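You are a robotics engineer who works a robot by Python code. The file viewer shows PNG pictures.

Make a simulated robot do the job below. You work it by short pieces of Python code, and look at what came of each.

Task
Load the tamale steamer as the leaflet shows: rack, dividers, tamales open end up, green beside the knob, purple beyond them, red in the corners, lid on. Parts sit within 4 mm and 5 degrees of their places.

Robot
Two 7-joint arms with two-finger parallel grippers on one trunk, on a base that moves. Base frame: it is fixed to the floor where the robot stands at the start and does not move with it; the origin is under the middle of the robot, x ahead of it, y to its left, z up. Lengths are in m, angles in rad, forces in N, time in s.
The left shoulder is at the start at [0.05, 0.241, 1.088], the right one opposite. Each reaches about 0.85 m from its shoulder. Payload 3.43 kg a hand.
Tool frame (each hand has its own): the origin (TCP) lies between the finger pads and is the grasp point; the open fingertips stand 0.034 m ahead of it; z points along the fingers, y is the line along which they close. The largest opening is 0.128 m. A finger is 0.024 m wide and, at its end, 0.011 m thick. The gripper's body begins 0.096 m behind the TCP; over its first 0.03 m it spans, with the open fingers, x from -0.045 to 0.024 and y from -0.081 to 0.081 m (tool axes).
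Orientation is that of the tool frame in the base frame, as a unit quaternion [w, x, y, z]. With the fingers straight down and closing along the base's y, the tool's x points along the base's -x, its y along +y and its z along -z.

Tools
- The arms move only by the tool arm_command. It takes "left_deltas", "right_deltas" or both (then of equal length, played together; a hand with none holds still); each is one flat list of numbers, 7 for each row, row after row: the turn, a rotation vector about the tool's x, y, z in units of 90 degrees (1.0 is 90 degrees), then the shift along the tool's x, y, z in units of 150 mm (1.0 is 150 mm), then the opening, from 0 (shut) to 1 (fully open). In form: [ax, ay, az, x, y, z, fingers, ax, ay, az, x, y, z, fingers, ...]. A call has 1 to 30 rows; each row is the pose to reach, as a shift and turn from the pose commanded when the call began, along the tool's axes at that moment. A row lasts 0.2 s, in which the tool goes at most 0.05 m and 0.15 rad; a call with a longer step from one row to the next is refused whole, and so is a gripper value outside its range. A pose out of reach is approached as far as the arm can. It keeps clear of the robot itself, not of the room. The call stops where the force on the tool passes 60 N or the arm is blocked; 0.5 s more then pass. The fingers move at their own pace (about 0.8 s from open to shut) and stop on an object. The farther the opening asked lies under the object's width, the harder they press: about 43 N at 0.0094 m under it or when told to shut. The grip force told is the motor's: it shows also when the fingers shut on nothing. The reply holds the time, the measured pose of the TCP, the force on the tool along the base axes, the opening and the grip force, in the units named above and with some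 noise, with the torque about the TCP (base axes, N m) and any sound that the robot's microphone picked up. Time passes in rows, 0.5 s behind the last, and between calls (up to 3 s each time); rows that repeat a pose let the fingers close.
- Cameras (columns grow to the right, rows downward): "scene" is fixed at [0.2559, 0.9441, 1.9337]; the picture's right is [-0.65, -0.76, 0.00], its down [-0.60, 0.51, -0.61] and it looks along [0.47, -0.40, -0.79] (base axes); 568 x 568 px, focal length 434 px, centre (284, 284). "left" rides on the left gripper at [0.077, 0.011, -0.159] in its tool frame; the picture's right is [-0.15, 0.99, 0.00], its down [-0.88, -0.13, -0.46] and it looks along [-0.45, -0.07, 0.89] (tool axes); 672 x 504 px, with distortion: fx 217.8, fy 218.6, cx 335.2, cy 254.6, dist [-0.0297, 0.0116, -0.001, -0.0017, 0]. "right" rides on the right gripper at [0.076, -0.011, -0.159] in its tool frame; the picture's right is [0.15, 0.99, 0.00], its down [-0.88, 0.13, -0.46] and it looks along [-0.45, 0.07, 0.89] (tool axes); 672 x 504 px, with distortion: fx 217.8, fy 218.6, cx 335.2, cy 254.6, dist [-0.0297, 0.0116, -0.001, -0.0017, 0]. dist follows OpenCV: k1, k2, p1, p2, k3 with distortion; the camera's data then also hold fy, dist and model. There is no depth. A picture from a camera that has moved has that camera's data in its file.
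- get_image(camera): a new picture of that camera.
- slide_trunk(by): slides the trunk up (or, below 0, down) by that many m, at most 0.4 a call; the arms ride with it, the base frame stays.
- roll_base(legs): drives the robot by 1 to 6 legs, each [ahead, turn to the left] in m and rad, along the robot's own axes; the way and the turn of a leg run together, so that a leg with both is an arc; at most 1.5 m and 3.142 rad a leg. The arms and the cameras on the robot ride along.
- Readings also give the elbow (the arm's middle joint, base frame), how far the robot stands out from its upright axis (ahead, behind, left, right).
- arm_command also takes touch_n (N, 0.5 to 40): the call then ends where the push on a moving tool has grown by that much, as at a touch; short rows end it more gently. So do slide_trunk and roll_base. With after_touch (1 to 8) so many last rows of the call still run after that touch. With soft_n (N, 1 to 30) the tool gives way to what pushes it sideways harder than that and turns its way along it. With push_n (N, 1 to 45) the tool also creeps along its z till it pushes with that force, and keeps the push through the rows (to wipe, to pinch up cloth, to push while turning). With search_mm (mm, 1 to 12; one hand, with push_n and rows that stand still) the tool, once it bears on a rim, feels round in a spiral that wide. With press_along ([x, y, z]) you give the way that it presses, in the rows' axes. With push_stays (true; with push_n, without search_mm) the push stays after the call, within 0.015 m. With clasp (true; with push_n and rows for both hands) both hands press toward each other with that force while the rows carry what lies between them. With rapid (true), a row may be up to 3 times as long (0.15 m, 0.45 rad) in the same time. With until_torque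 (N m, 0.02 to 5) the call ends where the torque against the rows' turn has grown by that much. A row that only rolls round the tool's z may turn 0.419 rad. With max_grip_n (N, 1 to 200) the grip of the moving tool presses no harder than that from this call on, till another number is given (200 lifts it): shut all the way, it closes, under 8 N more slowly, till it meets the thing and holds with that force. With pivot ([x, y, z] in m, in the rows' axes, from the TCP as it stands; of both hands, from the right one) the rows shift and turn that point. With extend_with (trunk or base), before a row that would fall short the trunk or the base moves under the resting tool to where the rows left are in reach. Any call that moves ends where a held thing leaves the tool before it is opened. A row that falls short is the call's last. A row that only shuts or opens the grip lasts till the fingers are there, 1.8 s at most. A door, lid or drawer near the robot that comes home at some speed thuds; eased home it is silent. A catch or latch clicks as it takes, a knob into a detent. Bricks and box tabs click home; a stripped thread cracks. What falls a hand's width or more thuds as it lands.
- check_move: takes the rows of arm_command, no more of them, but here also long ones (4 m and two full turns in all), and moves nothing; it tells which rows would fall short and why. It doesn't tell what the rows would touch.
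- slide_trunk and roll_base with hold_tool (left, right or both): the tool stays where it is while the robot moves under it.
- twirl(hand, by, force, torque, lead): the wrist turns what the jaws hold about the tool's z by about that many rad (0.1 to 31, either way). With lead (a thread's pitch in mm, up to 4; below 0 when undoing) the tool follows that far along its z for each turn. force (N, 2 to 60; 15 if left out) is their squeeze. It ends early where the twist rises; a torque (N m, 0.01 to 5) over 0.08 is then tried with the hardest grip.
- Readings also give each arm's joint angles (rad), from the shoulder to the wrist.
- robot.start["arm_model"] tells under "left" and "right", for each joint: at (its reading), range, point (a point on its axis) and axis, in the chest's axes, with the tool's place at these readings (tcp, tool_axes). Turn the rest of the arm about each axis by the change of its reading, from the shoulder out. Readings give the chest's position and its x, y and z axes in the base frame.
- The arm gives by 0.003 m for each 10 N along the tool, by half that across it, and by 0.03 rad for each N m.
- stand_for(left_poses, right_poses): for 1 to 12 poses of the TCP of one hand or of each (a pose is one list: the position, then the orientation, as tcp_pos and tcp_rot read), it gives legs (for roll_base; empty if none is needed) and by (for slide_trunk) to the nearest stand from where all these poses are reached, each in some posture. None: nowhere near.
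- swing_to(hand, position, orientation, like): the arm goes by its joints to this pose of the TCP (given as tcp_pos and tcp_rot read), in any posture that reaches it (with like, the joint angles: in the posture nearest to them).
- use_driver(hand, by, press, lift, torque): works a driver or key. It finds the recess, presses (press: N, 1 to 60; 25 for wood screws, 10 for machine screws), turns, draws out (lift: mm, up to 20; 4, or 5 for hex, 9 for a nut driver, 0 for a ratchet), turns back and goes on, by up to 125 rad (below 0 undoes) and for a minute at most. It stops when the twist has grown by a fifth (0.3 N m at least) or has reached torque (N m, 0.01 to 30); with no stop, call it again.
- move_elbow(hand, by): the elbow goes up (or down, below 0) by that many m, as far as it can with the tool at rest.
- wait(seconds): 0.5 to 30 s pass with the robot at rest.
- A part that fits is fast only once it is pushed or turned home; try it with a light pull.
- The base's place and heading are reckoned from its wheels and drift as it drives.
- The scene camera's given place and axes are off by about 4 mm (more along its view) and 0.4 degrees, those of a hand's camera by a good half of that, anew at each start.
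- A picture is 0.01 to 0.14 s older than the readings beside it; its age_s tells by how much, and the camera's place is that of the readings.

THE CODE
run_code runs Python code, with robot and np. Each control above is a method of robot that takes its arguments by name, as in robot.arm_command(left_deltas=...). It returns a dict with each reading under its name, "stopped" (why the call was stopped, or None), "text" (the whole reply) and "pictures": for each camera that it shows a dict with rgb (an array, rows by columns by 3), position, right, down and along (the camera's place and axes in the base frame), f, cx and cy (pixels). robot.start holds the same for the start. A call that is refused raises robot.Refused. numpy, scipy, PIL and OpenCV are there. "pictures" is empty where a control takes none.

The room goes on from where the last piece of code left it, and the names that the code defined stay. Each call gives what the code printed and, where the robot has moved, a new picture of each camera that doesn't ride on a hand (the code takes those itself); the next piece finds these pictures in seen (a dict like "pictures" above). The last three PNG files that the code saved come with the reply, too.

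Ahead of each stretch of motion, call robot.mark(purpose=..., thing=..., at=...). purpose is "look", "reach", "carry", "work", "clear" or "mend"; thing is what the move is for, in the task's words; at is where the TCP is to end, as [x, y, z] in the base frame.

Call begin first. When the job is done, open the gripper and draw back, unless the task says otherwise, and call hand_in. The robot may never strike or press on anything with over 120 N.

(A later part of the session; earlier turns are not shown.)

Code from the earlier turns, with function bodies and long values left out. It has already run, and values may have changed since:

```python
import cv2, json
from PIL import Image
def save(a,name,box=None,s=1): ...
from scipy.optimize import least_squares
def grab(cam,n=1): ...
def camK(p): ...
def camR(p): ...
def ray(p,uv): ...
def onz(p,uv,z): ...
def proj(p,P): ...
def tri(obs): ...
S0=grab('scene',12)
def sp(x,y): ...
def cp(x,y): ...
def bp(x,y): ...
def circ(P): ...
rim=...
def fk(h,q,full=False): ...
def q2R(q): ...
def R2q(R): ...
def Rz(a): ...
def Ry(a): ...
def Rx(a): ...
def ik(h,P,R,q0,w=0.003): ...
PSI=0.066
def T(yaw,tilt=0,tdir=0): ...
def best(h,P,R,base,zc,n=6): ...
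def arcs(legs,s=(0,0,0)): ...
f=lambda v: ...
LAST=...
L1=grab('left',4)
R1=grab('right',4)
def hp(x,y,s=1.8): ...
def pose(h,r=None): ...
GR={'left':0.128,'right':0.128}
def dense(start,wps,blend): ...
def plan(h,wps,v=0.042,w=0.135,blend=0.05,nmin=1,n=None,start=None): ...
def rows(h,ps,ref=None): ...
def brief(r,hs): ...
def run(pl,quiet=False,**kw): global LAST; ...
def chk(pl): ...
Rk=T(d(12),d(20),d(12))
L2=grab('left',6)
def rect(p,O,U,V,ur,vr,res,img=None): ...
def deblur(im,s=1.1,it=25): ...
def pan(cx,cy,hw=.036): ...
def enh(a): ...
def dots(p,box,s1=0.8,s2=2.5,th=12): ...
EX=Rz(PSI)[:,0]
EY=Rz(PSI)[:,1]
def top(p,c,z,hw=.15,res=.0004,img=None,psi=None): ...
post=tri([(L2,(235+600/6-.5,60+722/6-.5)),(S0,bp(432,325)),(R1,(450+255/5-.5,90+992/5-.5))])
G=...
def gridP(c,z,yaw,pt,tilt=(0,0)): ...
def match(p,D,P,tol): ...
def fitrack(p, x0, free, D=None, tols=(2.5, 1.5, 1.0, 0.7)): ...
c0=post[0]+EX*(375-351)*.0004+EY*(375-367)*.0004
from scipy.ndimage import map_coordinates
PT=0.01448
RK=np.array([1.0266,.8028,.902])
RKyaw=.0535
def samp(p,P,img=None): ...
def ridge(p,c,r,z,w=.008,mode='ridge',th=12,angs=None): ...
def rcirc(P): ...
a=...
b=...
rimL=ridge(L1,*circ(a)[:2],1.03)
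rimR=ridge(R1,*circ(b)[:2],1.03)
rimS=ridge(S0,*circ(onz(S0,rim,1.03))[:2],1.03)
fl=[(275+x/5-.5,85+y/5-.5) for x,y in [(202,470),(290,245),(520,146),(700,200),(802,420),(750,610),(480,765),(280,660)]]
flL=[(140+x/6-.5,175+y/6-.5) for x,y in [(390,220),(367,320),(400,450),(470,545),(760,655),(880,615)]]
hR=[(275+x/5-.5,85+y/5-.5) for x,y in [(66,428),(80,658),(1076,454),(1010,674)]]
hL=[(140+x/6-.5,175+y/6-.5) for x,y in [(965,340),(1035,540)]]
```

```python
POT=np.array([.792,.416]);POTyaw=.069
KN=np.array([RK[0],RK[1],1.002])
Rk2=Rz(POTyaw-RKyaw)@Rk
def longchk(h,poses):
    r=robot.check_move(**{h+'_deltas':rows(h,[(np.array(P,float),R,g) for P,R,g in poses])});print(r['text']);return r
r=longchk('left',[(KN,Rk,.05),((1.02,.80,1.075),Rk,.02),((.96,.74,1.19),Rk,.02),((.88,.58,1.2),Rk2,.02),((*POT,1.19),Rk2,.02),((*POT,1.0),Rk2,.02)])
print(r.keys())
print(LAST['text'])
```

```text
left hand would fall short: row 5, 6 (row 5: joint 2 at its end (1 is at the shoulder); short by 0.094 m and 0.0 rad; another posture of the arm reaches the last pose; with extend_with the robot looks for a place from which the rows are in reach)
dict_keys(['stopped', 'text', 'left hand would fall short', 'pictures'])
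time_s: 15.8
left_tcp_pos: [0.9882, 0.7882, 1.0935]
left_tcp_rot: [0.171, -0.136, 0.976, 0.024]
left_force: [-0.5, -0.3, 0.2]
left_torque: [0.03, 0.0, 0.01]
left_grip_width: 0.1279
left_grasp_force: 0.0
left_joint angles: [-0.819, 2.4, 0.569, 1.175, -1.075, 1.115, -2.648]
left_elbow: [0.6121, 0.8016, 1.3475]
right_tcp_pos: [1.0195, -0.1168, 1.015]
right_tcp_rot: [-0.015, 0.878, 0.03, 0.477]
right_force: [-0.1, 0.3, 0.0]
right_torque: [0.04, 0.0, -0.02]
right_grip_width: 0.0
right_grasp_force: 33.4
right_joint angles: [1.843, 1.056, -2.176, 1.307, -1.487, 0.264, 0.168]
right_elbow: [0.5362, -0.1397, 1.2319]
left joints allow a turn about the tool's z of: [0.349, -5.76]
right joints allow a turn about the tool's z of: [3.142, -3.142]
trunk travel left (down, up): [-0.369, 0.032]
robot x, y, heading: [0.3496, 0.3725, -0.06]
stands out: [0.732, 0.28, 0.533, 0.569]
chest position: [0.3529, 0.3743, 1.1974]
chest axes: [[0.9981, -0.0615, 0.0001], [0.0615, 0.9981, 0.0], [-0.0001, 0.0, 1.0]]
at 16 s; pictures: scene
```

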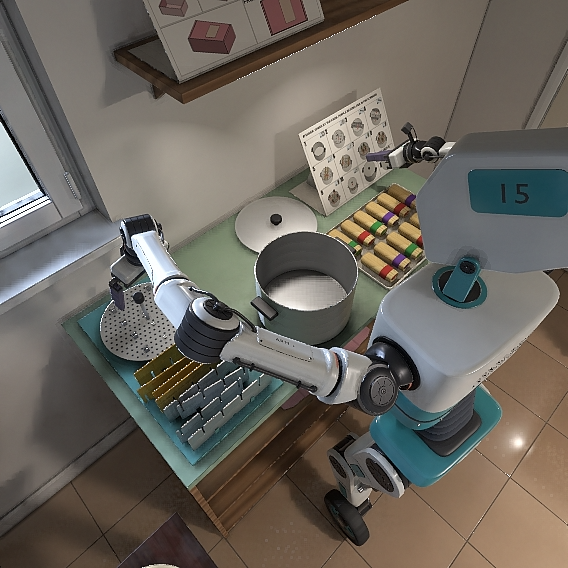

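```python
def chest():
    return np.array(LAST['chest position']),np.array(LAST['chest axes']).T
def ikw(h,P,R,q0,w=.003):
    c,B=chest();return ik(h,B.T@(np.array(P)-c),B.T@R,np.array(q0,float),w)
def fkw(h,q):
    c,B=chest();P,R,pts,ax=fk(h,q,True);return B@P+c,B@R,pts@B.T+c
q0=np.array(LAST['left_joint angles']);print(fkw('left',q0)[0],fkw('left',q0)[2][3])
Pp=KN-Rk[:,2]*0.085
for seed in [[2.0,.8,-1.9,1.2,-1.4,1.3,-2.6],[1.6,.8,-1.6,1.2,1.4,-1.3,0.5]]:
    q1,e,m=ikw('left',Pp,Rk,seed);print(np.round(q1,2),e,m)
    for t in np.linspace(0,1,9):
        P,R,pts=fkw('left',q0*(1-t)+q1*t);print('  ',np.round(P,3),np.round(P+R[:,2]*.034,3),np.round(R[:,2],2),np.round(pts[3],2))
for P in [(*POT,1.19),(*POT,1.0)]:
    print(ikw('left',P,Rk2,[2.0,.3,-1.9,1.4,-1.4,1.3,-2.0]))
```

```text
[0.98792 0.78882 1.09322] [0.61345 0.80167 1.34617]
[ 1.85  0.91 -1.69  1.11 -1.64  1.44 -2.6 ] 2.9391245381353813e-05 0.39943162237026186
   [0.988 0.789 1.093] [0.999 0.792 1.061] [ 0.33  0.09 -0.94] [0.61 0.8  1.35]
   [0.922 0.947 1.149] [0.934 0.954 1.119] [ 0.37  0.22 -0.9 ] [0.54 0.85 1.36]
   [0.838 1.048 1.136] [0.85  1.055 1.105] [ 0.35  0.23 -0.91] [0.48 0.89 1.33]
   [0.785 1.083 1.07 ] [0.796 1.087 1.038] [ 0.33  0.14 -0.93] [0.44 0.91 1.28]
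   [0.784 1.058 0.993] [0.794 1.058 0.961] [ 0.31 -0.   -0.95] [0.44 0.92 1.22]
   [0.828 0.993 0.944] [0.837 0.988 0.912] [ 0.28 -0.12 -0.95] [0.48 0.92 1.18]
   [0.892 0.912 0.943] [0.9   0.907 0.911] [ 0.25 -0.17 -0.95] [0.54 0.9  1.17]
   [0.953 0.841 0.991] [0.962 0.838 0.958] [ 0.26 -0.09 -0.96] [0.59 0.87 1.19]
   [0.999 0.795 1.082] [1.01  0.798 1.05 ] [ 0.33  0.09 -0.94] [0.63 0.83 1.25]
[ 1.77  0.91 -1.54  1.11  1.42 -1.49  0.53] 1.2121993799479174e-05 0.5173943716991176
   [0.988 0.789 1.093] [0.999 0.792 1.061] [ 0.33  0.09 -0.94] [0.61 0.8  1.35]
   [1.003 0.875 1.196] [1.027 0.872 1.172] [ 0.7  -0.07 -0.71] [0.54 0.85 1.36]
   [0.984 0.988 1.28 ] [1.016 0.988 1.269] [ 0.95 -0.   -0.31] [0.48 0.89 1.33]
   [0.939 1.109 1.297] [0.972 1.118 1.297] [ 0.96  0.27 -0.01] [0.44 0.91 1.28]
   [0.909 1.187 1.229] [0.937 1.206 1.229] [0.83 0.56 0.  ] [0.44 0.92 1.22]
   [0.928 1.179 1.121] [0.952 1.201 1.112] [ 0.71  0.66 -0.25] [0.48 0.92 1.18]
   [0.98  1.078 1.041] [1.001 1.096 1.022] [ 0.64  0.52 -0.57] [0.53 0.9  1.16]
   [1.015 0.93  1.031] [1.033 0.939 1.004] [ 0.53  0.26 -0.81] [0.59 0.87 1.18]
   [0.999 0.795 1.082] [1.01  0.798 1.05 ] [ 0.33  0.09 -0.94] [0.63 0.83 1.24]
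(array([ 2.32979,  0.34356, -1.75288,  1.72683, -1.204  ,  1.59833, -1.47921]), np.float64(1.639143085014908e-05), np.float64(0.40879939198691173))
(array([ 1.94118,  0.34996, -1.86989,  1.97286, -1.64129,  1.4118 , -1.18219]), np.float64(1.1359337850825435e-05), np.float64(0.5404086122169798))
at 16 s; pictures: none, as the robot has not moved
```

```python
Pp=KN-Rk[:,2]*0.092
q1,e,m=ikw('left',Pp,Rk,[2.0,.8,-1.9,1.2,-1.4,1.3,-2.6])
robot.mark(purpose='reach',thing='rack',at=[float(x) for x in KN])
try:
    LAST=robot.swing_to(hand='left',position=[float(x) for x in Pp],orientation=[float(x) for x in R2q(Rk)],like=[float(x) for x in q1]);brief(LAST,['left'])
except robot.Refused as ex: print('refused',ex)
L3=grab('left',3);save(L3['rgb'],'l.png',None,1.5)
print(fitrack(L3,[*RK,RKyaw,PT,0,0],[0,1,2,3,5,6]))
```

```text
t 21.3 stopped: None chest z 1.1966
  left p [0.9968 0.7937 1.0874] F [-0.7, 0.1, 0.4] Tq [-0.03, 0.0, -0.01] w 0.1279 gf 0.0 q [ 1.85  0.91 -1.67  1.11 -1.64  1.46 -2.61] elb [0.63 0.83 1.25]
(array([ 1.02546,  0.803  ,  0.90218,  0.0539 ,  0.01448,  0.0004 , -0.00144]), 209, 0.0865585706238358)
at 21 s; pictures: scene, l.png
```

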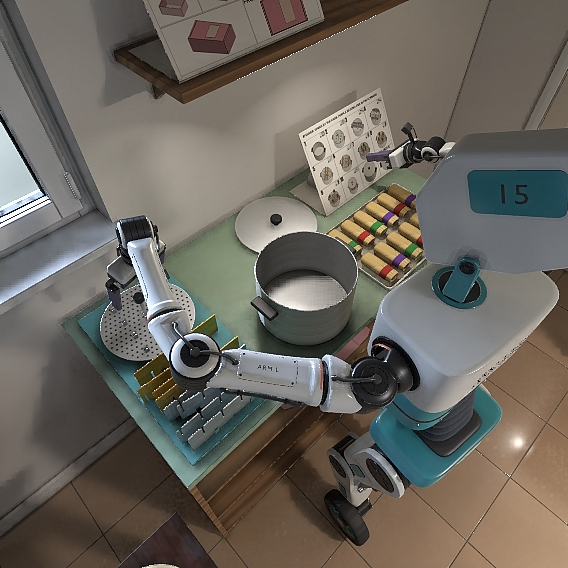

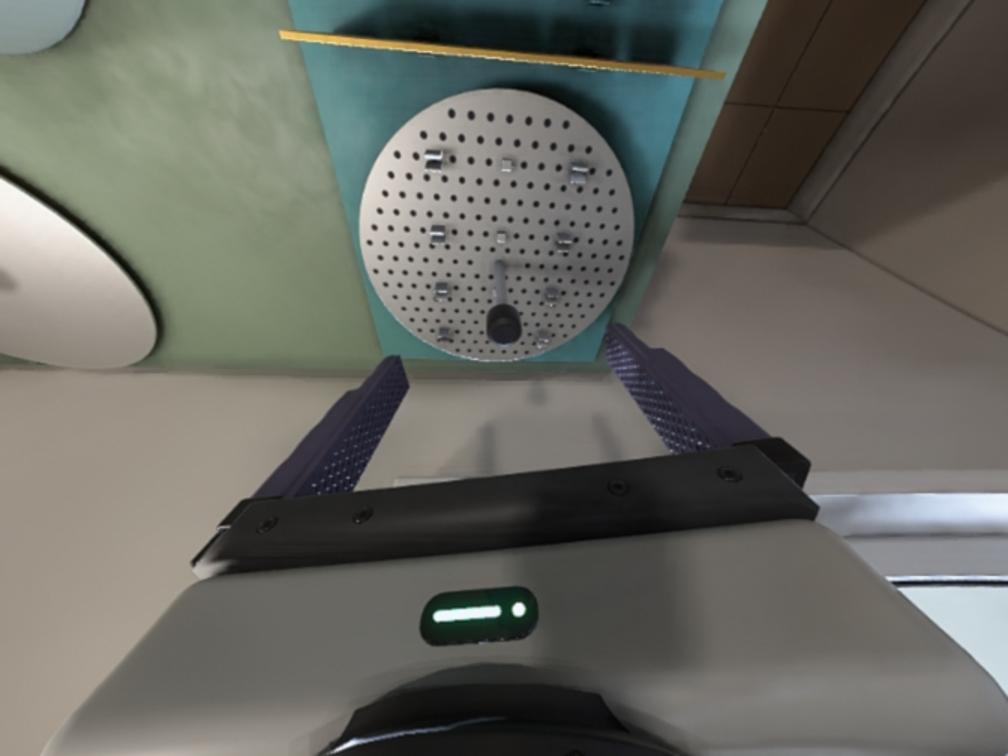

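```python
def grabp(h,n=3):
    p=grab(h,n);return p
def overlay(p,segs,box,s,name=None,img=None,col=(255,0,0)):
    im=Image.fromarray(np.clip(p['rgb'] if img is None else img,0,255).astype(np.uint8)).crop(box);im=np.array(im.resize((int(im.width*s),int(im.height*s)),Image.BICUBIC))
    for sg in segs:
        sg=np.array(sg,float).reshape(-1,3)
        if len(sg)==1:
            u=(proj(p,sg)-box[:2]+.5)*s;cv2.circle(im,tuple(np.int32(u*16)),40,col,-1,cv2.LINE_AA,4);continue
        pts=np.vstack([np.linspace(a,b,8) for a,b in zip(sg[:-1],sg[1:])])
        u=(proj(p,pts)-box[:2]+.5)*s;cv2.polylines(im,[np.int32(u*16)],False,col,1,cv2.LINE_AA,4)
    if name: Image.fromarray(im).save(name)
    return im
def fingers(P,R,w):
    sg=[]
    for s in (-1,1):
        sg.append([P+R@np.array([x,s*y,z]) for x,y,z in [(.012,w/2,-.06),(.012,w/2,.034),(-.012,w/2,.034),(-.012,w/2,-.06)]])
        sg.append([P+R@np.array([x,s*y,z]) for x,y,z in [(.012,w/2,.034),(.012,w/2+.011,.034),(.012,w/2+.011,-.06)]])
    return sg
P,R=pose('left')
print('cam in tool',R.T@(L3['position']-P),R.T@camR(L3))
overlay(L3,fingers(P,R,.128),(190,190,500,330),4.5,'a.png')
KN=np.array([1.026,.803,1.002])
r=longchk('left',[(KN,Rk,.05),((1.02,.80,1.075),Rk,.02),((.96,.74,1.19),Rk,.02),((.88,.58,1.2),Rk2,.02),((*POT,1.19),Rk2,.02),((*POT,1.0),Rk2,.02)])
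```

```text
cam in tool [ 0.07767  0.0129  -0.16072] [[-0.14703 -0.88007 -0.4515 ]
 [ 0.98913 -0.13045 -0.06783]
 [ 0.0008  -0.45657  0.88969]]
every row is in reach
at 21 s; pictures: scene, a.png
```

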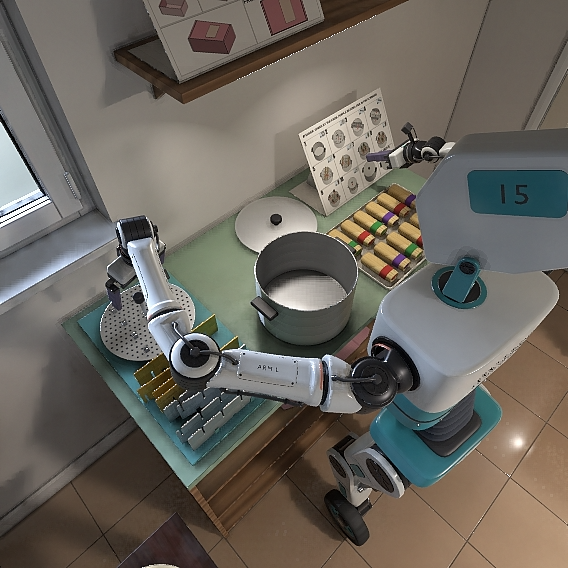

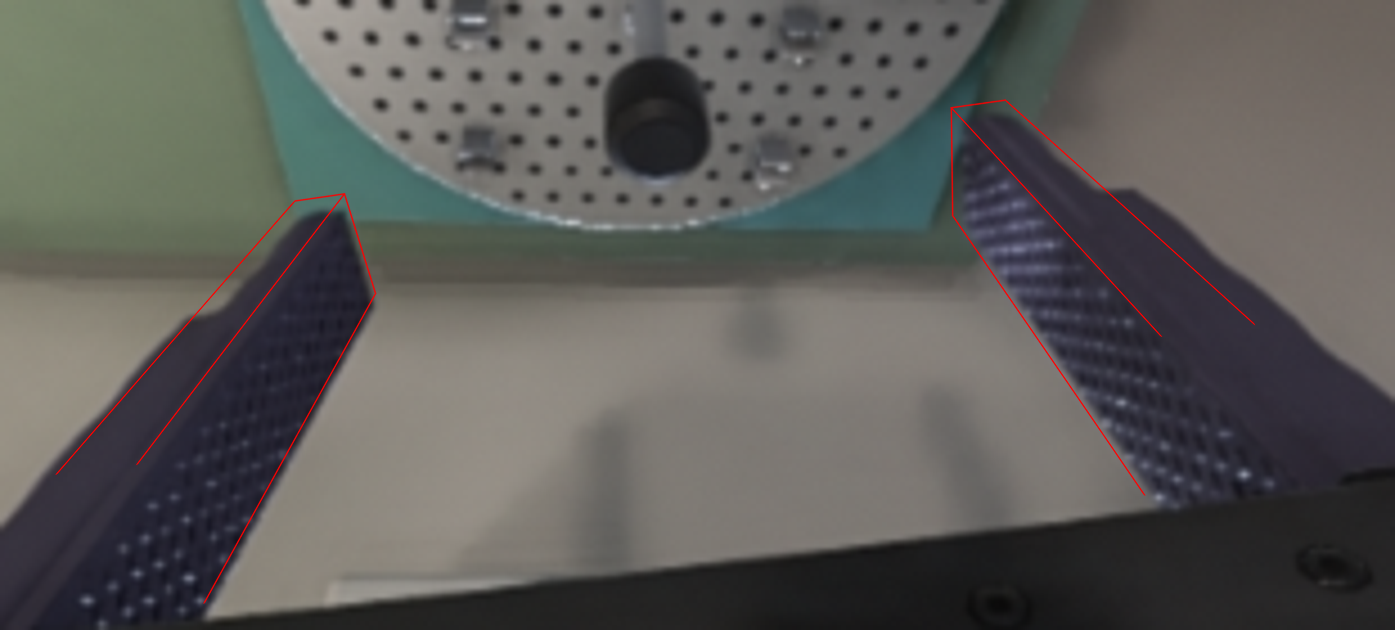

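```python
VIEWS=[('mat',L1),('mat',L2),('mat',L3)]
KNg=KN+Rk[:,1]*(-0.0008)
pl=plan('left',[(KNg,Rk,0.046)],v=.02)
pl+=[(KNg,Rk,0.0)]
run({'left':pl})
L4=grab('left',2);print(fitrack(L4,[*RK,RKyaw,PT,0,0],[0,1,2,3,5,6]))
save(L4['rgb'],'l.png',None,1.5)
```

```text
t 23.3 stopped: None chest z 1.1965
  left p [1.0267 0.8018 1.0034] F [0.3, 1.2, 0.2] Tq [-0.05, -0.04, 0.03] w 0.0272 gf 43.3 q [ 1.68  0.84 -1.68  0.97 -1.66  1.28 -2.66] elb [0.65 0.82 1.22]
  >> left joints allow a turn about the tool's z of: [0.349, -5.585]
   err left [ 0.5 -0.4  1.4] mm [ 0.49  0.08 -0.06] deg; rows 7
(array([1.0262 , 0.80232, 0.90381, 0.05491, 0.01448, 0.00171, 0.00033]), 158, 0.14791466830899802)
at 23 s; pictures: scene, l.png
```

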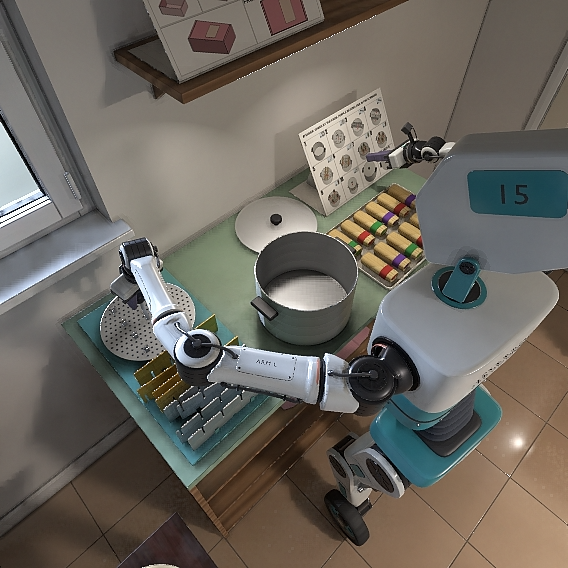

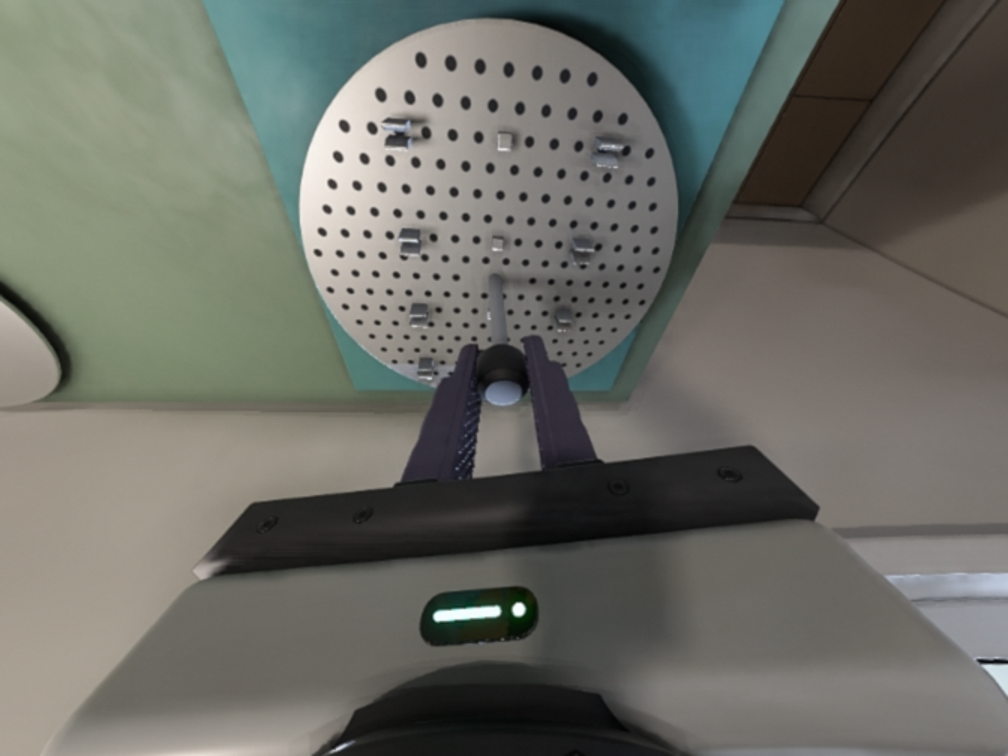

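```python
VIEWS.append(('mat',L4))
robot.mark(purpose='carry',thing='rack',at=[.792,.416,1.0])
pl=plan('left',[((1.022,.801,1.085),Rk,0,.03),((.95,.75,1.205),Rk,0,.08),((*POT,1.2),Rk2,0,.03),((*POT,1.182),Rk2,0)],v=.036)
run({'left':pl})
L5=grab('left',3)
P,R=pose('left')
x5=fitrack(L5,[P[0],P[1],P[2]-.0996,POTyaw,PT,0,0],[0,1,2,3,5,6],tols=(4,2.5,1.5,1,.7));print(x5)
save(L5['rgb'],'l.png',None,1.8)
```

```text
t 27.5 stopped: None chest z 1.198
  left p [0.7917 0.4189 1.1831] F [0.4, -0.4, -4.4] Tq [-0.03, 0.01, 0.02] w 0.0272 gf 43.0 q [ 2.16  0.36 -1.57  1.75 -1.34  1.74 -1.42] elb [0.67 0.69 1.36]
  >> left joints allow a turn about the tool's z of: [1.571, -4.887]
   err left [-0.3  2.9  1.1] mm [ 0.05 -0.02  0.27] deg; rows 19
(array([ 0.7908 ,  0.41639,  1.08282,  0.07498,  0.01448, -0.00714,  0.00024]), 157, 0.16147227871455783)
at 28 s; pictures: scene, l.png
```

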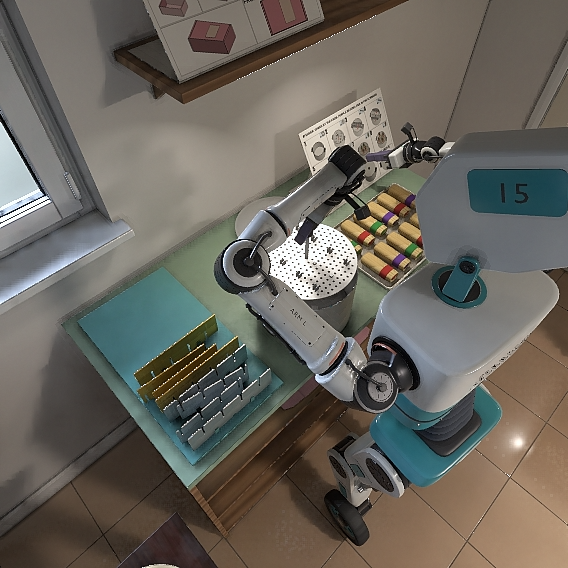

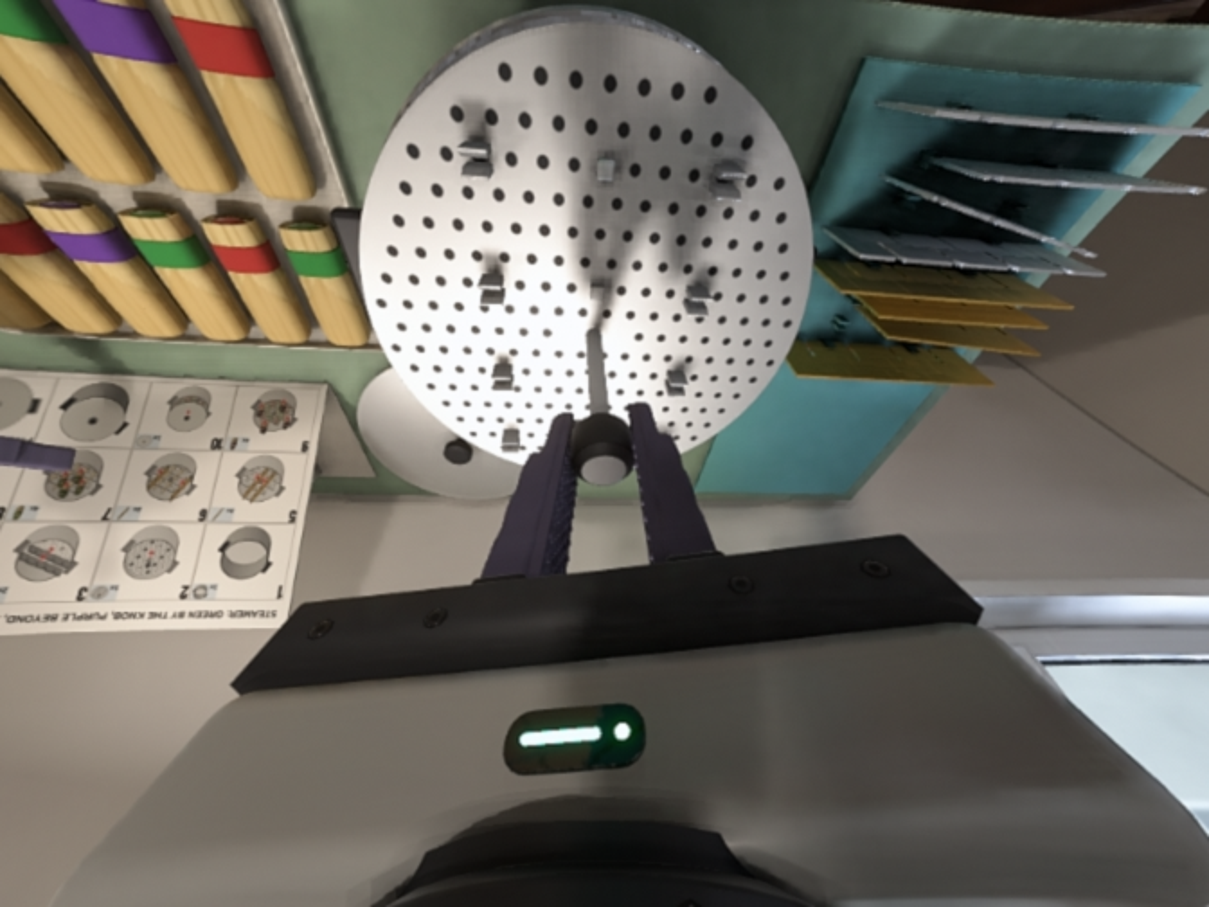

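```python
def circle(c,r,z,n=60): 
    a=np.linspace(0,2*np.pi,n);return np.c_[c[0]+r*np.cos(a),c[1]+r*np.sin(a),np.full(n,z)]
overlay(L5,[circle(POT,.1363,1.036),circle(POT,.1395,1.036),circle(x5[0],.1328,x5[0][2])],(170,0,470,150),4.5,'a.png')
save(L5['rgb'],'b.png',(170,0,470,150),4.5)
save(np.rot90(L5['rgb'][200:360,0:190],2),'c.png',None,6)
```

```text
at 28 s; pictures: a.png, b.png, c.png
```

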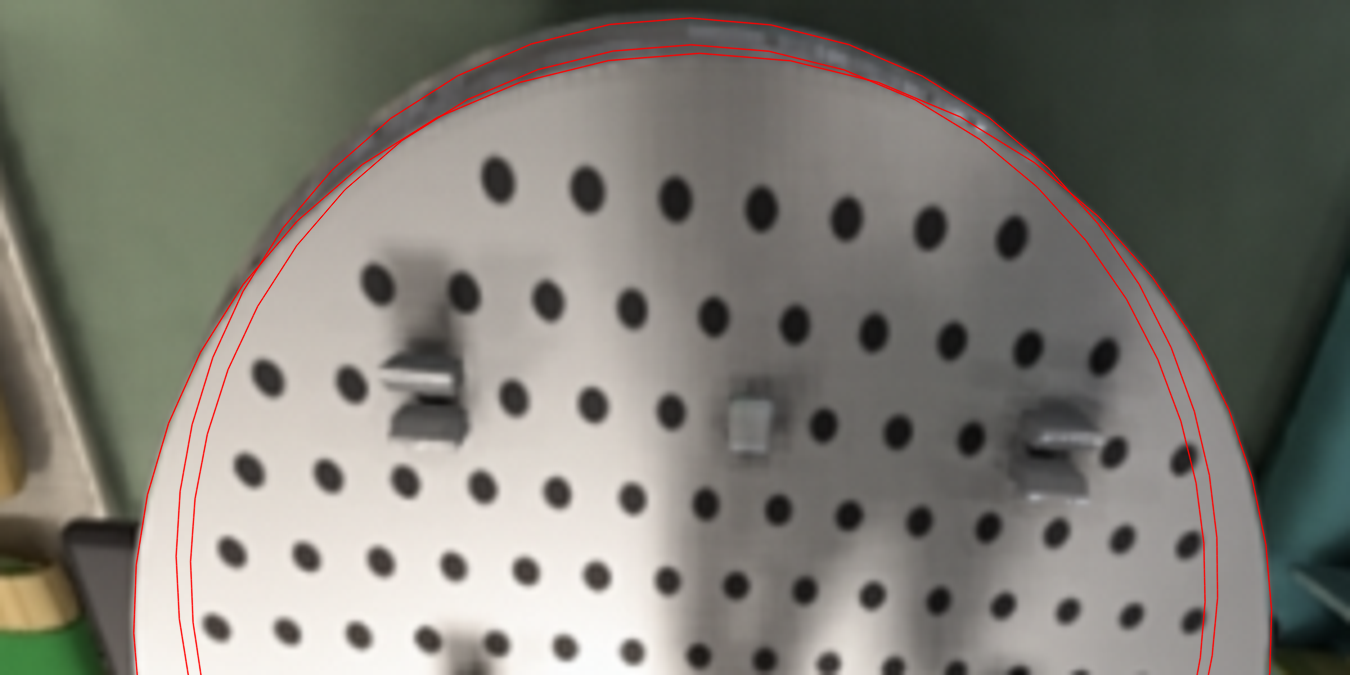

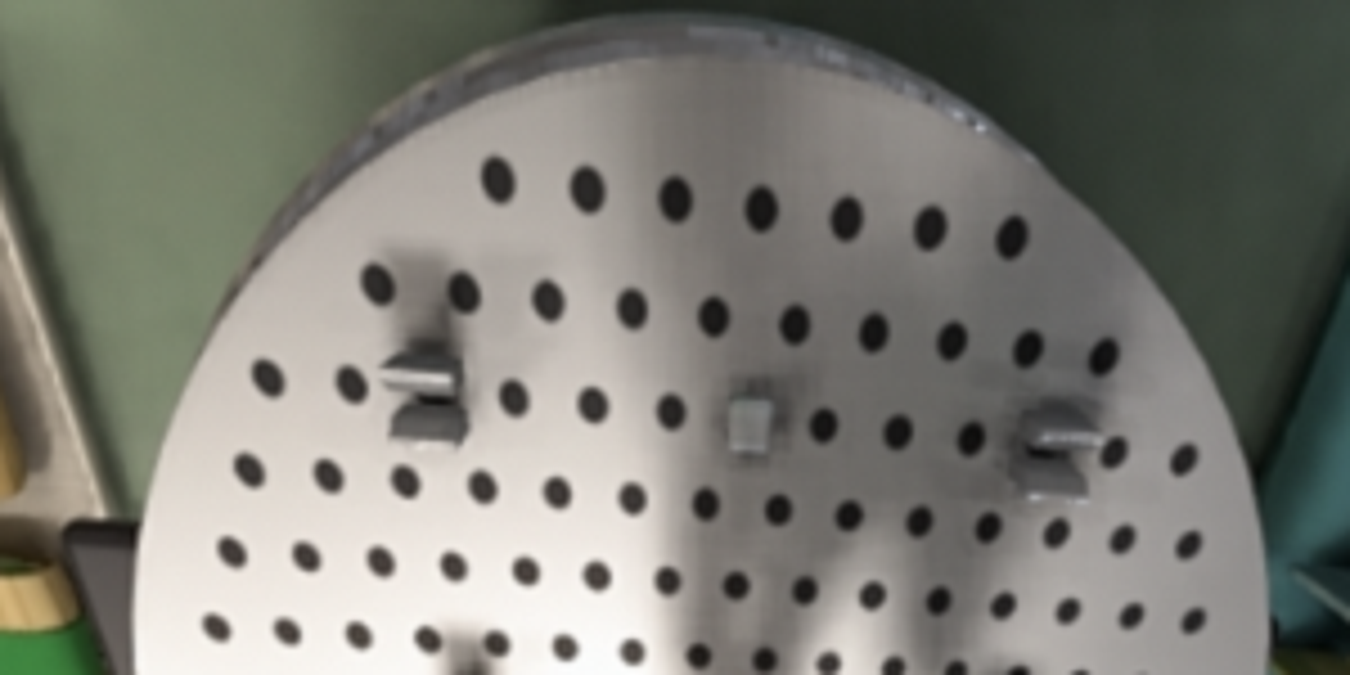

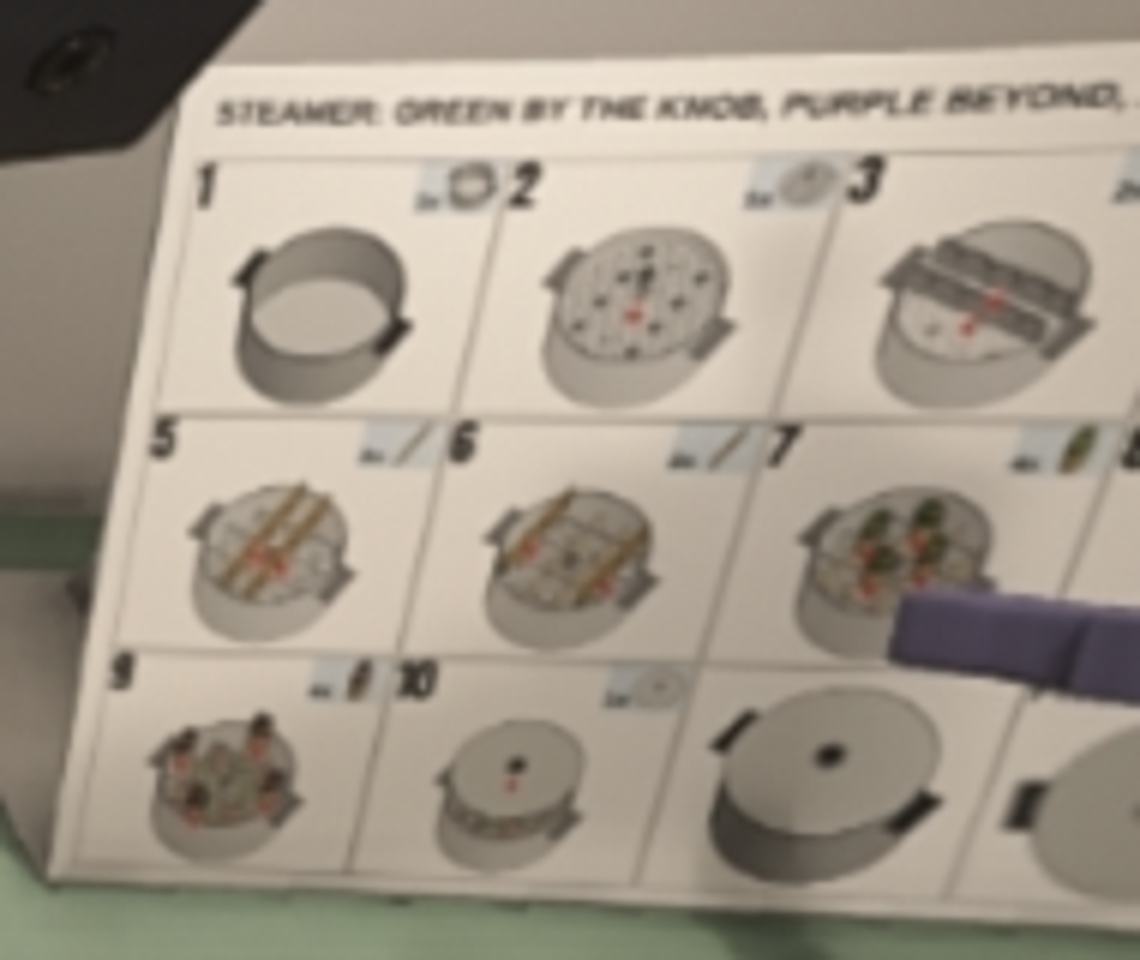

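```python
def heldmove(h,objP,objR,tgtP,tgtR):
    P,R=pose(h);dR=tgtR@objR.T
    return np.array(tgtP)+dR@(P-np.array(objP)),dR@R
def rackR(x): return Rx(x[5])@Ry(x[6])@Rz(x[3])
POT=np.array([.7915,.415])
Pt,Rt=heldmove('left',x5[0][:3],rackR(x5[0]),(*POT,1.046),Rz(POTyaw))
run({'left':plan('left',[(Pt,Rt,0)],v=.02,nmin=3)})
L6=grab('left',3);x6=fitrack(L6,[*POT,1.046,POTyaw,PT,0,0],[0,1,2,3,5,6],tols=(4,2.5,1.5,1,.7));print(x6)
overlay(L6,[circle(POT,.1363,1.036),circle(POT,.14,1.036)],(170,0,470,280),4.2,'a.png')
save(L6['rgb'],'b.png',(170,0,470,280),4.2)
```

```text
t 28.7 stopped: None chest z 1.1978
  left p [0.7926 0.4155 1.1459] F [1.0, 0.1, -5.2] Tq [0.0, -0.01, 0.0] w 0.0272 gf 42.9 q [ 2.12  0.37 -1.62  1.82 -1.39  1.67 -1.38] elb [0.68 0.69 1.35]
  >> left joints allow a turn about the tool's z of: [1.571, -4.887]
   err left [ 0.2 -1.3 -0.4] mm [-0.56  0.02 -0.16] deg; rows 4
(array([ 0.79236,  0.41527,  1.04566,  0.06856,  0.01448, -0.00896, -0.00222]), 152, 0.14251832470002399)
at 29 s; pictures: scene, a.png, b.png
```

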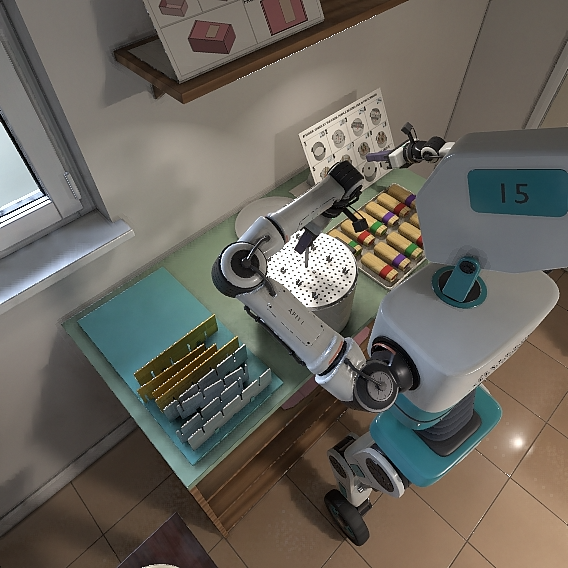

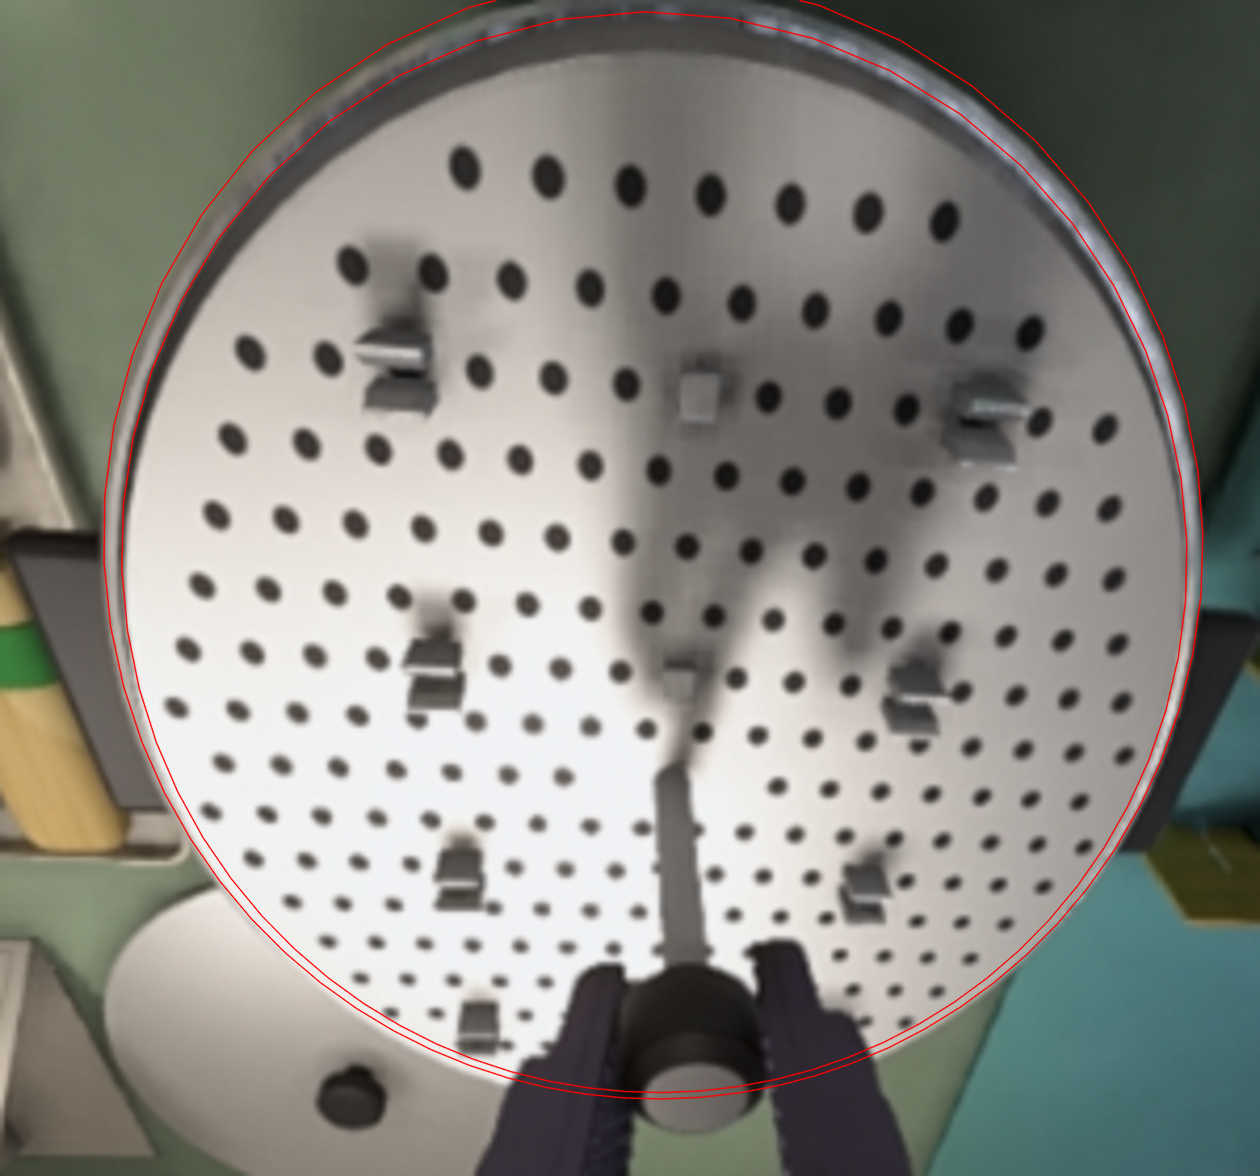

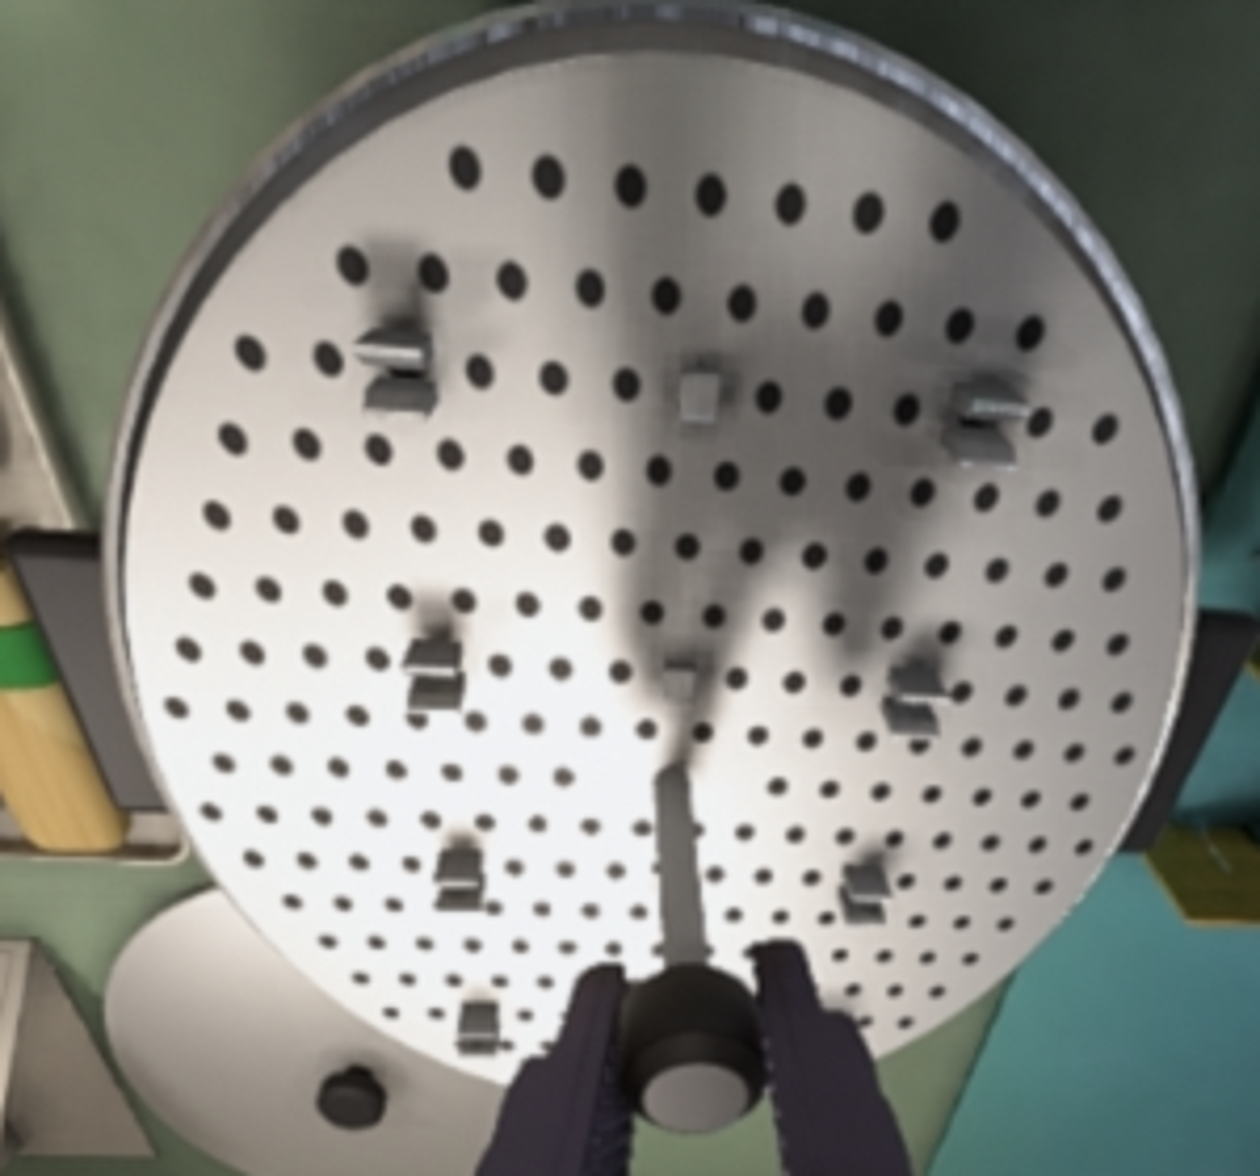

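```python
H=onz(L6,[(170+x/4.2-.5,y/4.2-.5) for x,y in [(120,810),(1142,851),(60,534),(1230,612)]],1.008);print(H,np.arctan2(-(H[1]-H[0])[0],(H[1]-H[0])[1]),np.arctan2(-(H[3]-H[2])[0],(H[3]-H[2])[1]))
def rel(h,dP,g=None,dR=None,**kw):
    P,R=pose(h);return plan(h,[(P+np.array(dP),R if dR is None else dR@R,GR[h] if g is None else g)],**kw)
P,R=pose('left')
pl=plan('left',[(P+[-.0006,-.001,-.006],R,0,.002),(P+[-.0006,-.001,-.02],R,0)],v=.005)
run({'left':pl},touch_n=5)
if not LAST['stopped']:
    run({'left':rel('left',[0,0,-.112],v=.02)})
    L7=grab('left',2);P,R=pose('left');x7=fitrack(L7,[*POT,P[2]-.1002,POTyaw,PT,0,0],[0,1,2,3,5,6],tols=(4,2.5,1.5,1,.7));print(x7)
    save(L7['rgb'],'b.png',None,1.8)
```

```text
[[0.8433  0.24876 1.008  ]
 [0.81846 0.5843  1.008  ]
 [0.76362 0.25686 1.008  ]
 [0.74055 0.56979 1.008  ]] 0.07391179694334105 0.07357275617512204
t 30.4 stopped: None chest z 1.1978
  left p [0.7917 0.414  1.1263] F [0.6, 0.0, -4.0] Tq [0.02, -0.03, 0.03] w 0.0272 gf 42.8 q [ 2.09  0.38 -1.64  1.85 -1.42  1.64 -1.35] elb [0.68 0.69 1.34]
  >> left joints allow a turn about the tool's z of: [1.571, -4.887]
   err left [-0.3 -0.5  0.4] mm [0.11 0.02 0.02] deg; rows 6
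t 32.5 stopped: None chest z 1.2004
  left p [0.7893 0.414  1.0124] F [-0.6, -0.1, -3.8] Tq [-0.02, 0.01, -0.02] w 0.0272 gf 43.6 q [ 1.91  0.36 -1.8   1.97 -1.65  1.48 -1.2 ] elb [0.7  0.69 1.3 ]
  >> left joints allow a turn about the tool's z of: [1.745, -4.189]
   err left [-2.4  0.  -1.9] mm [0. 0. 0.] deg; rows 8
(array([ 0.78968,  0.41309,  0.912  ,  0.06783,  0.01448, -0.00723, -0.00092]), 154, 0.16291265254308357)
at 32 s; pictures: scene, b.png
```

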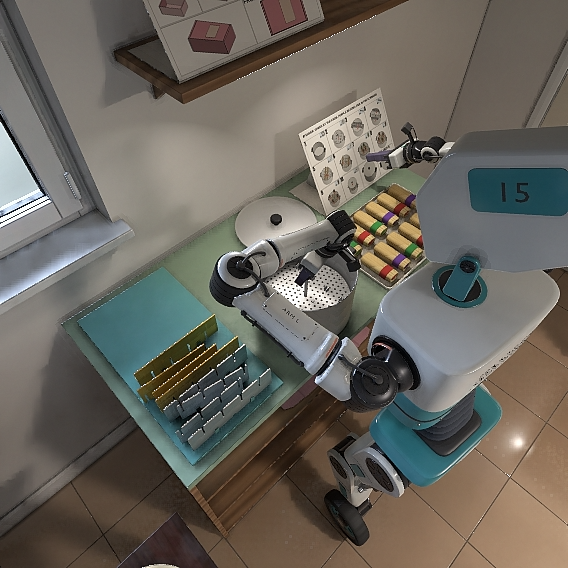

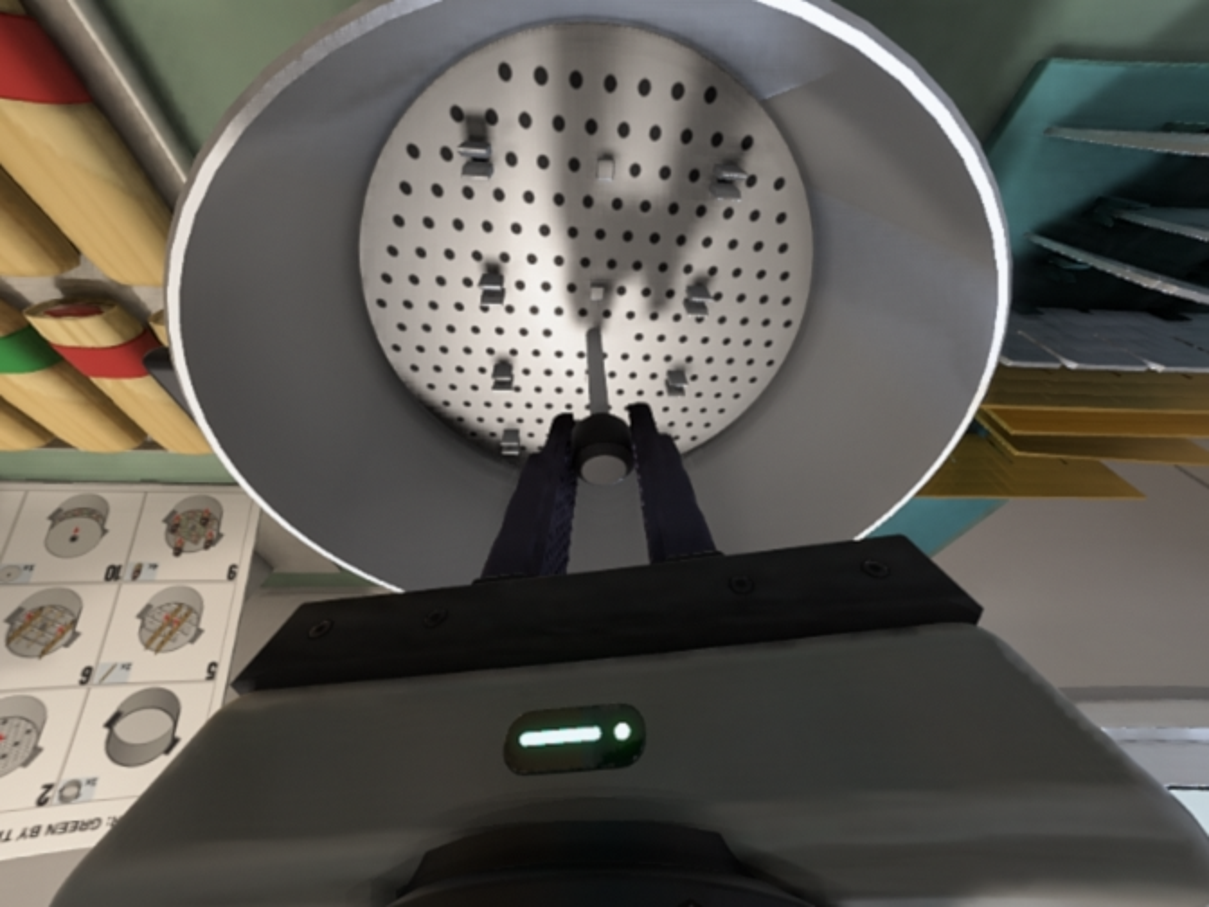

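```python
inn=ridge(L7,POT,.1365,1.036,w=.004,mode='rise',th=40)
for z in [1.032,1.034,1.036,1.038]: print(z,rcirc(onz(L7,inn,z)),rcirc(onz(L1,rimL,z)))
out=ridge(L7,POT,.139,1.036,w=.003,mode='fall',th=40);print(rcirc(onz(L7,out,1.036)))
e=ridge(L7,x7[0],.1328,x7[0][2],w=.004,mode='fall',th=15);print('rack edge',rcirc(onz(L7,e,x7[0][2])))
for i in range(4):
    p=grab('left',1);print(p['position'],fitrack(p,x7[0],[0,1,2,3,5,6])[0],rcirc(onz(p,ridge(p,POT,.1365,1.036,w=.004,mode='rise',th=40),1.036))[0])
```

```text
1.032 (array([0.7978 , 0.41538, 0.14289]), np.float64(0.00010470819029514966), 43) (array([0.79588, 0.41234, 0.13908]), np.float64(0.00024296578793378543), 75)
1.034 (array([0.79527, 0.41488, 0.14015]), np.float64(0.00010319885531123729), 43) (array([0.79487, 0.4138 , 0.13833]), np.float64(0.00024194837055341312), 75)
1.036 (array([0.79274, 0.41438, 0.13742]), np.float64(0.00010167836045135714), 43) (array([0.79385, 0.41525, 0.13758]), np.float64(0.00024093292600158023), 75)
1.038 (array([0.79021, 0.41389, 0.13469]), np.float64(0.00010014634774280218), 43) (array([0.79283, 0.4167 , 0.13683]), np.float64(0.0002399194715614894), 75)
(array([0.79486, 0.41479, 0.14103]), np.float64(8.705146624607418e-05), 35)
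rack edge (array([0.78979, 0.4127 , 0.13224]), np.float64(0.00016144553132219075), 82)
[0.6653 0.3893 1.1366] [ 0.78966  0.41307  0.91202  0.06787  0.01448 -0.00694 -0.00075] [0.79275 0.41439 0.13743]
[0.6653 0.3893 1.1366] [ 0.78969  0.41308  0.91197  0.06783  0.01448 -0.00707 -0.00128] [0.79271 0.41438 0.13742]
[0.6653 0.3893 1.1366] [ 0.78963  0.41306  0.91205  0.0679   0.01448 -0.00684 -0.00089] [0.79274 0.41439 0.13743]
[0.6653 0.3893 1.1366] [ 0.78965  0.41307  0.91202  0.06798  0.01448 -0.00681 -0.00104] [0.79273 0.41438 0.13742]
at 32 s; pictures: none, as the robot has not moved
```

```python
POT=np.array([.792,.4144]);POTyaw=.072;RIMZ=1.0368
P,R=pose('left');dR=Rz(.004)
pl=plan('left',[(P+[.0023,.0013,-.004],dR@R,0,.002),(P+[.0023,.0013,-.028],dR@R,0)],v=.004)
run({'left':pl},touch_n=4)
L8=grab('left',2);P,R=pose('left');x8=fitrack(L8,[*POT,P[2]-.1002,POTyaw,PT,0,0],[0,1,2,3,5,6],tols=(4,2.5,1.5,1,.7));print(x8)
print(rcirc(onz(L8,ridge(L8,POT,.1365,RIMZ,w=.004,mode='rise',th=40),RIMZ)))
```

```text
t 34.3 stopped: stopped in row 7 (left hand): the force on the tool changed by as much as was asked; the commanded pose now lies on the row's line, as far along as the tool got chest z 1.2003
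  left p [0.7935 0.417  0.998 ] F [-0.7, 0.7, -4.4] Tq [0.0, 0.0, -0.02] w 0.0272 gf 42.9 q [ 1.88  0.37 -1.82  1.97 -1.69  1.46 -1.19] elb [0.71 0.69 1.28]
  >> left joints allow a turn about the tool's z of: [1.745, -4.189]
  >> stopped in row 7 (left hand): the force on the tool changed by as much as was asked; the commanded pose now lies on the row's line, as far along as the tool got
   err left [ 1.9  1.7 13.6] mm [-0.   -0.   -0.23] deg; rows 9
(array([ 0.7927 ,  0.41641,  0.89669,  0.06819,  0.01448, -0.00753,  0.00059]), 154, 0.16089486111889775)
(array([0.79196, 0.41406, 0.13636]), np.float64(9.641961598957915e-05), 34)
at 34 s; pictures: scene
```

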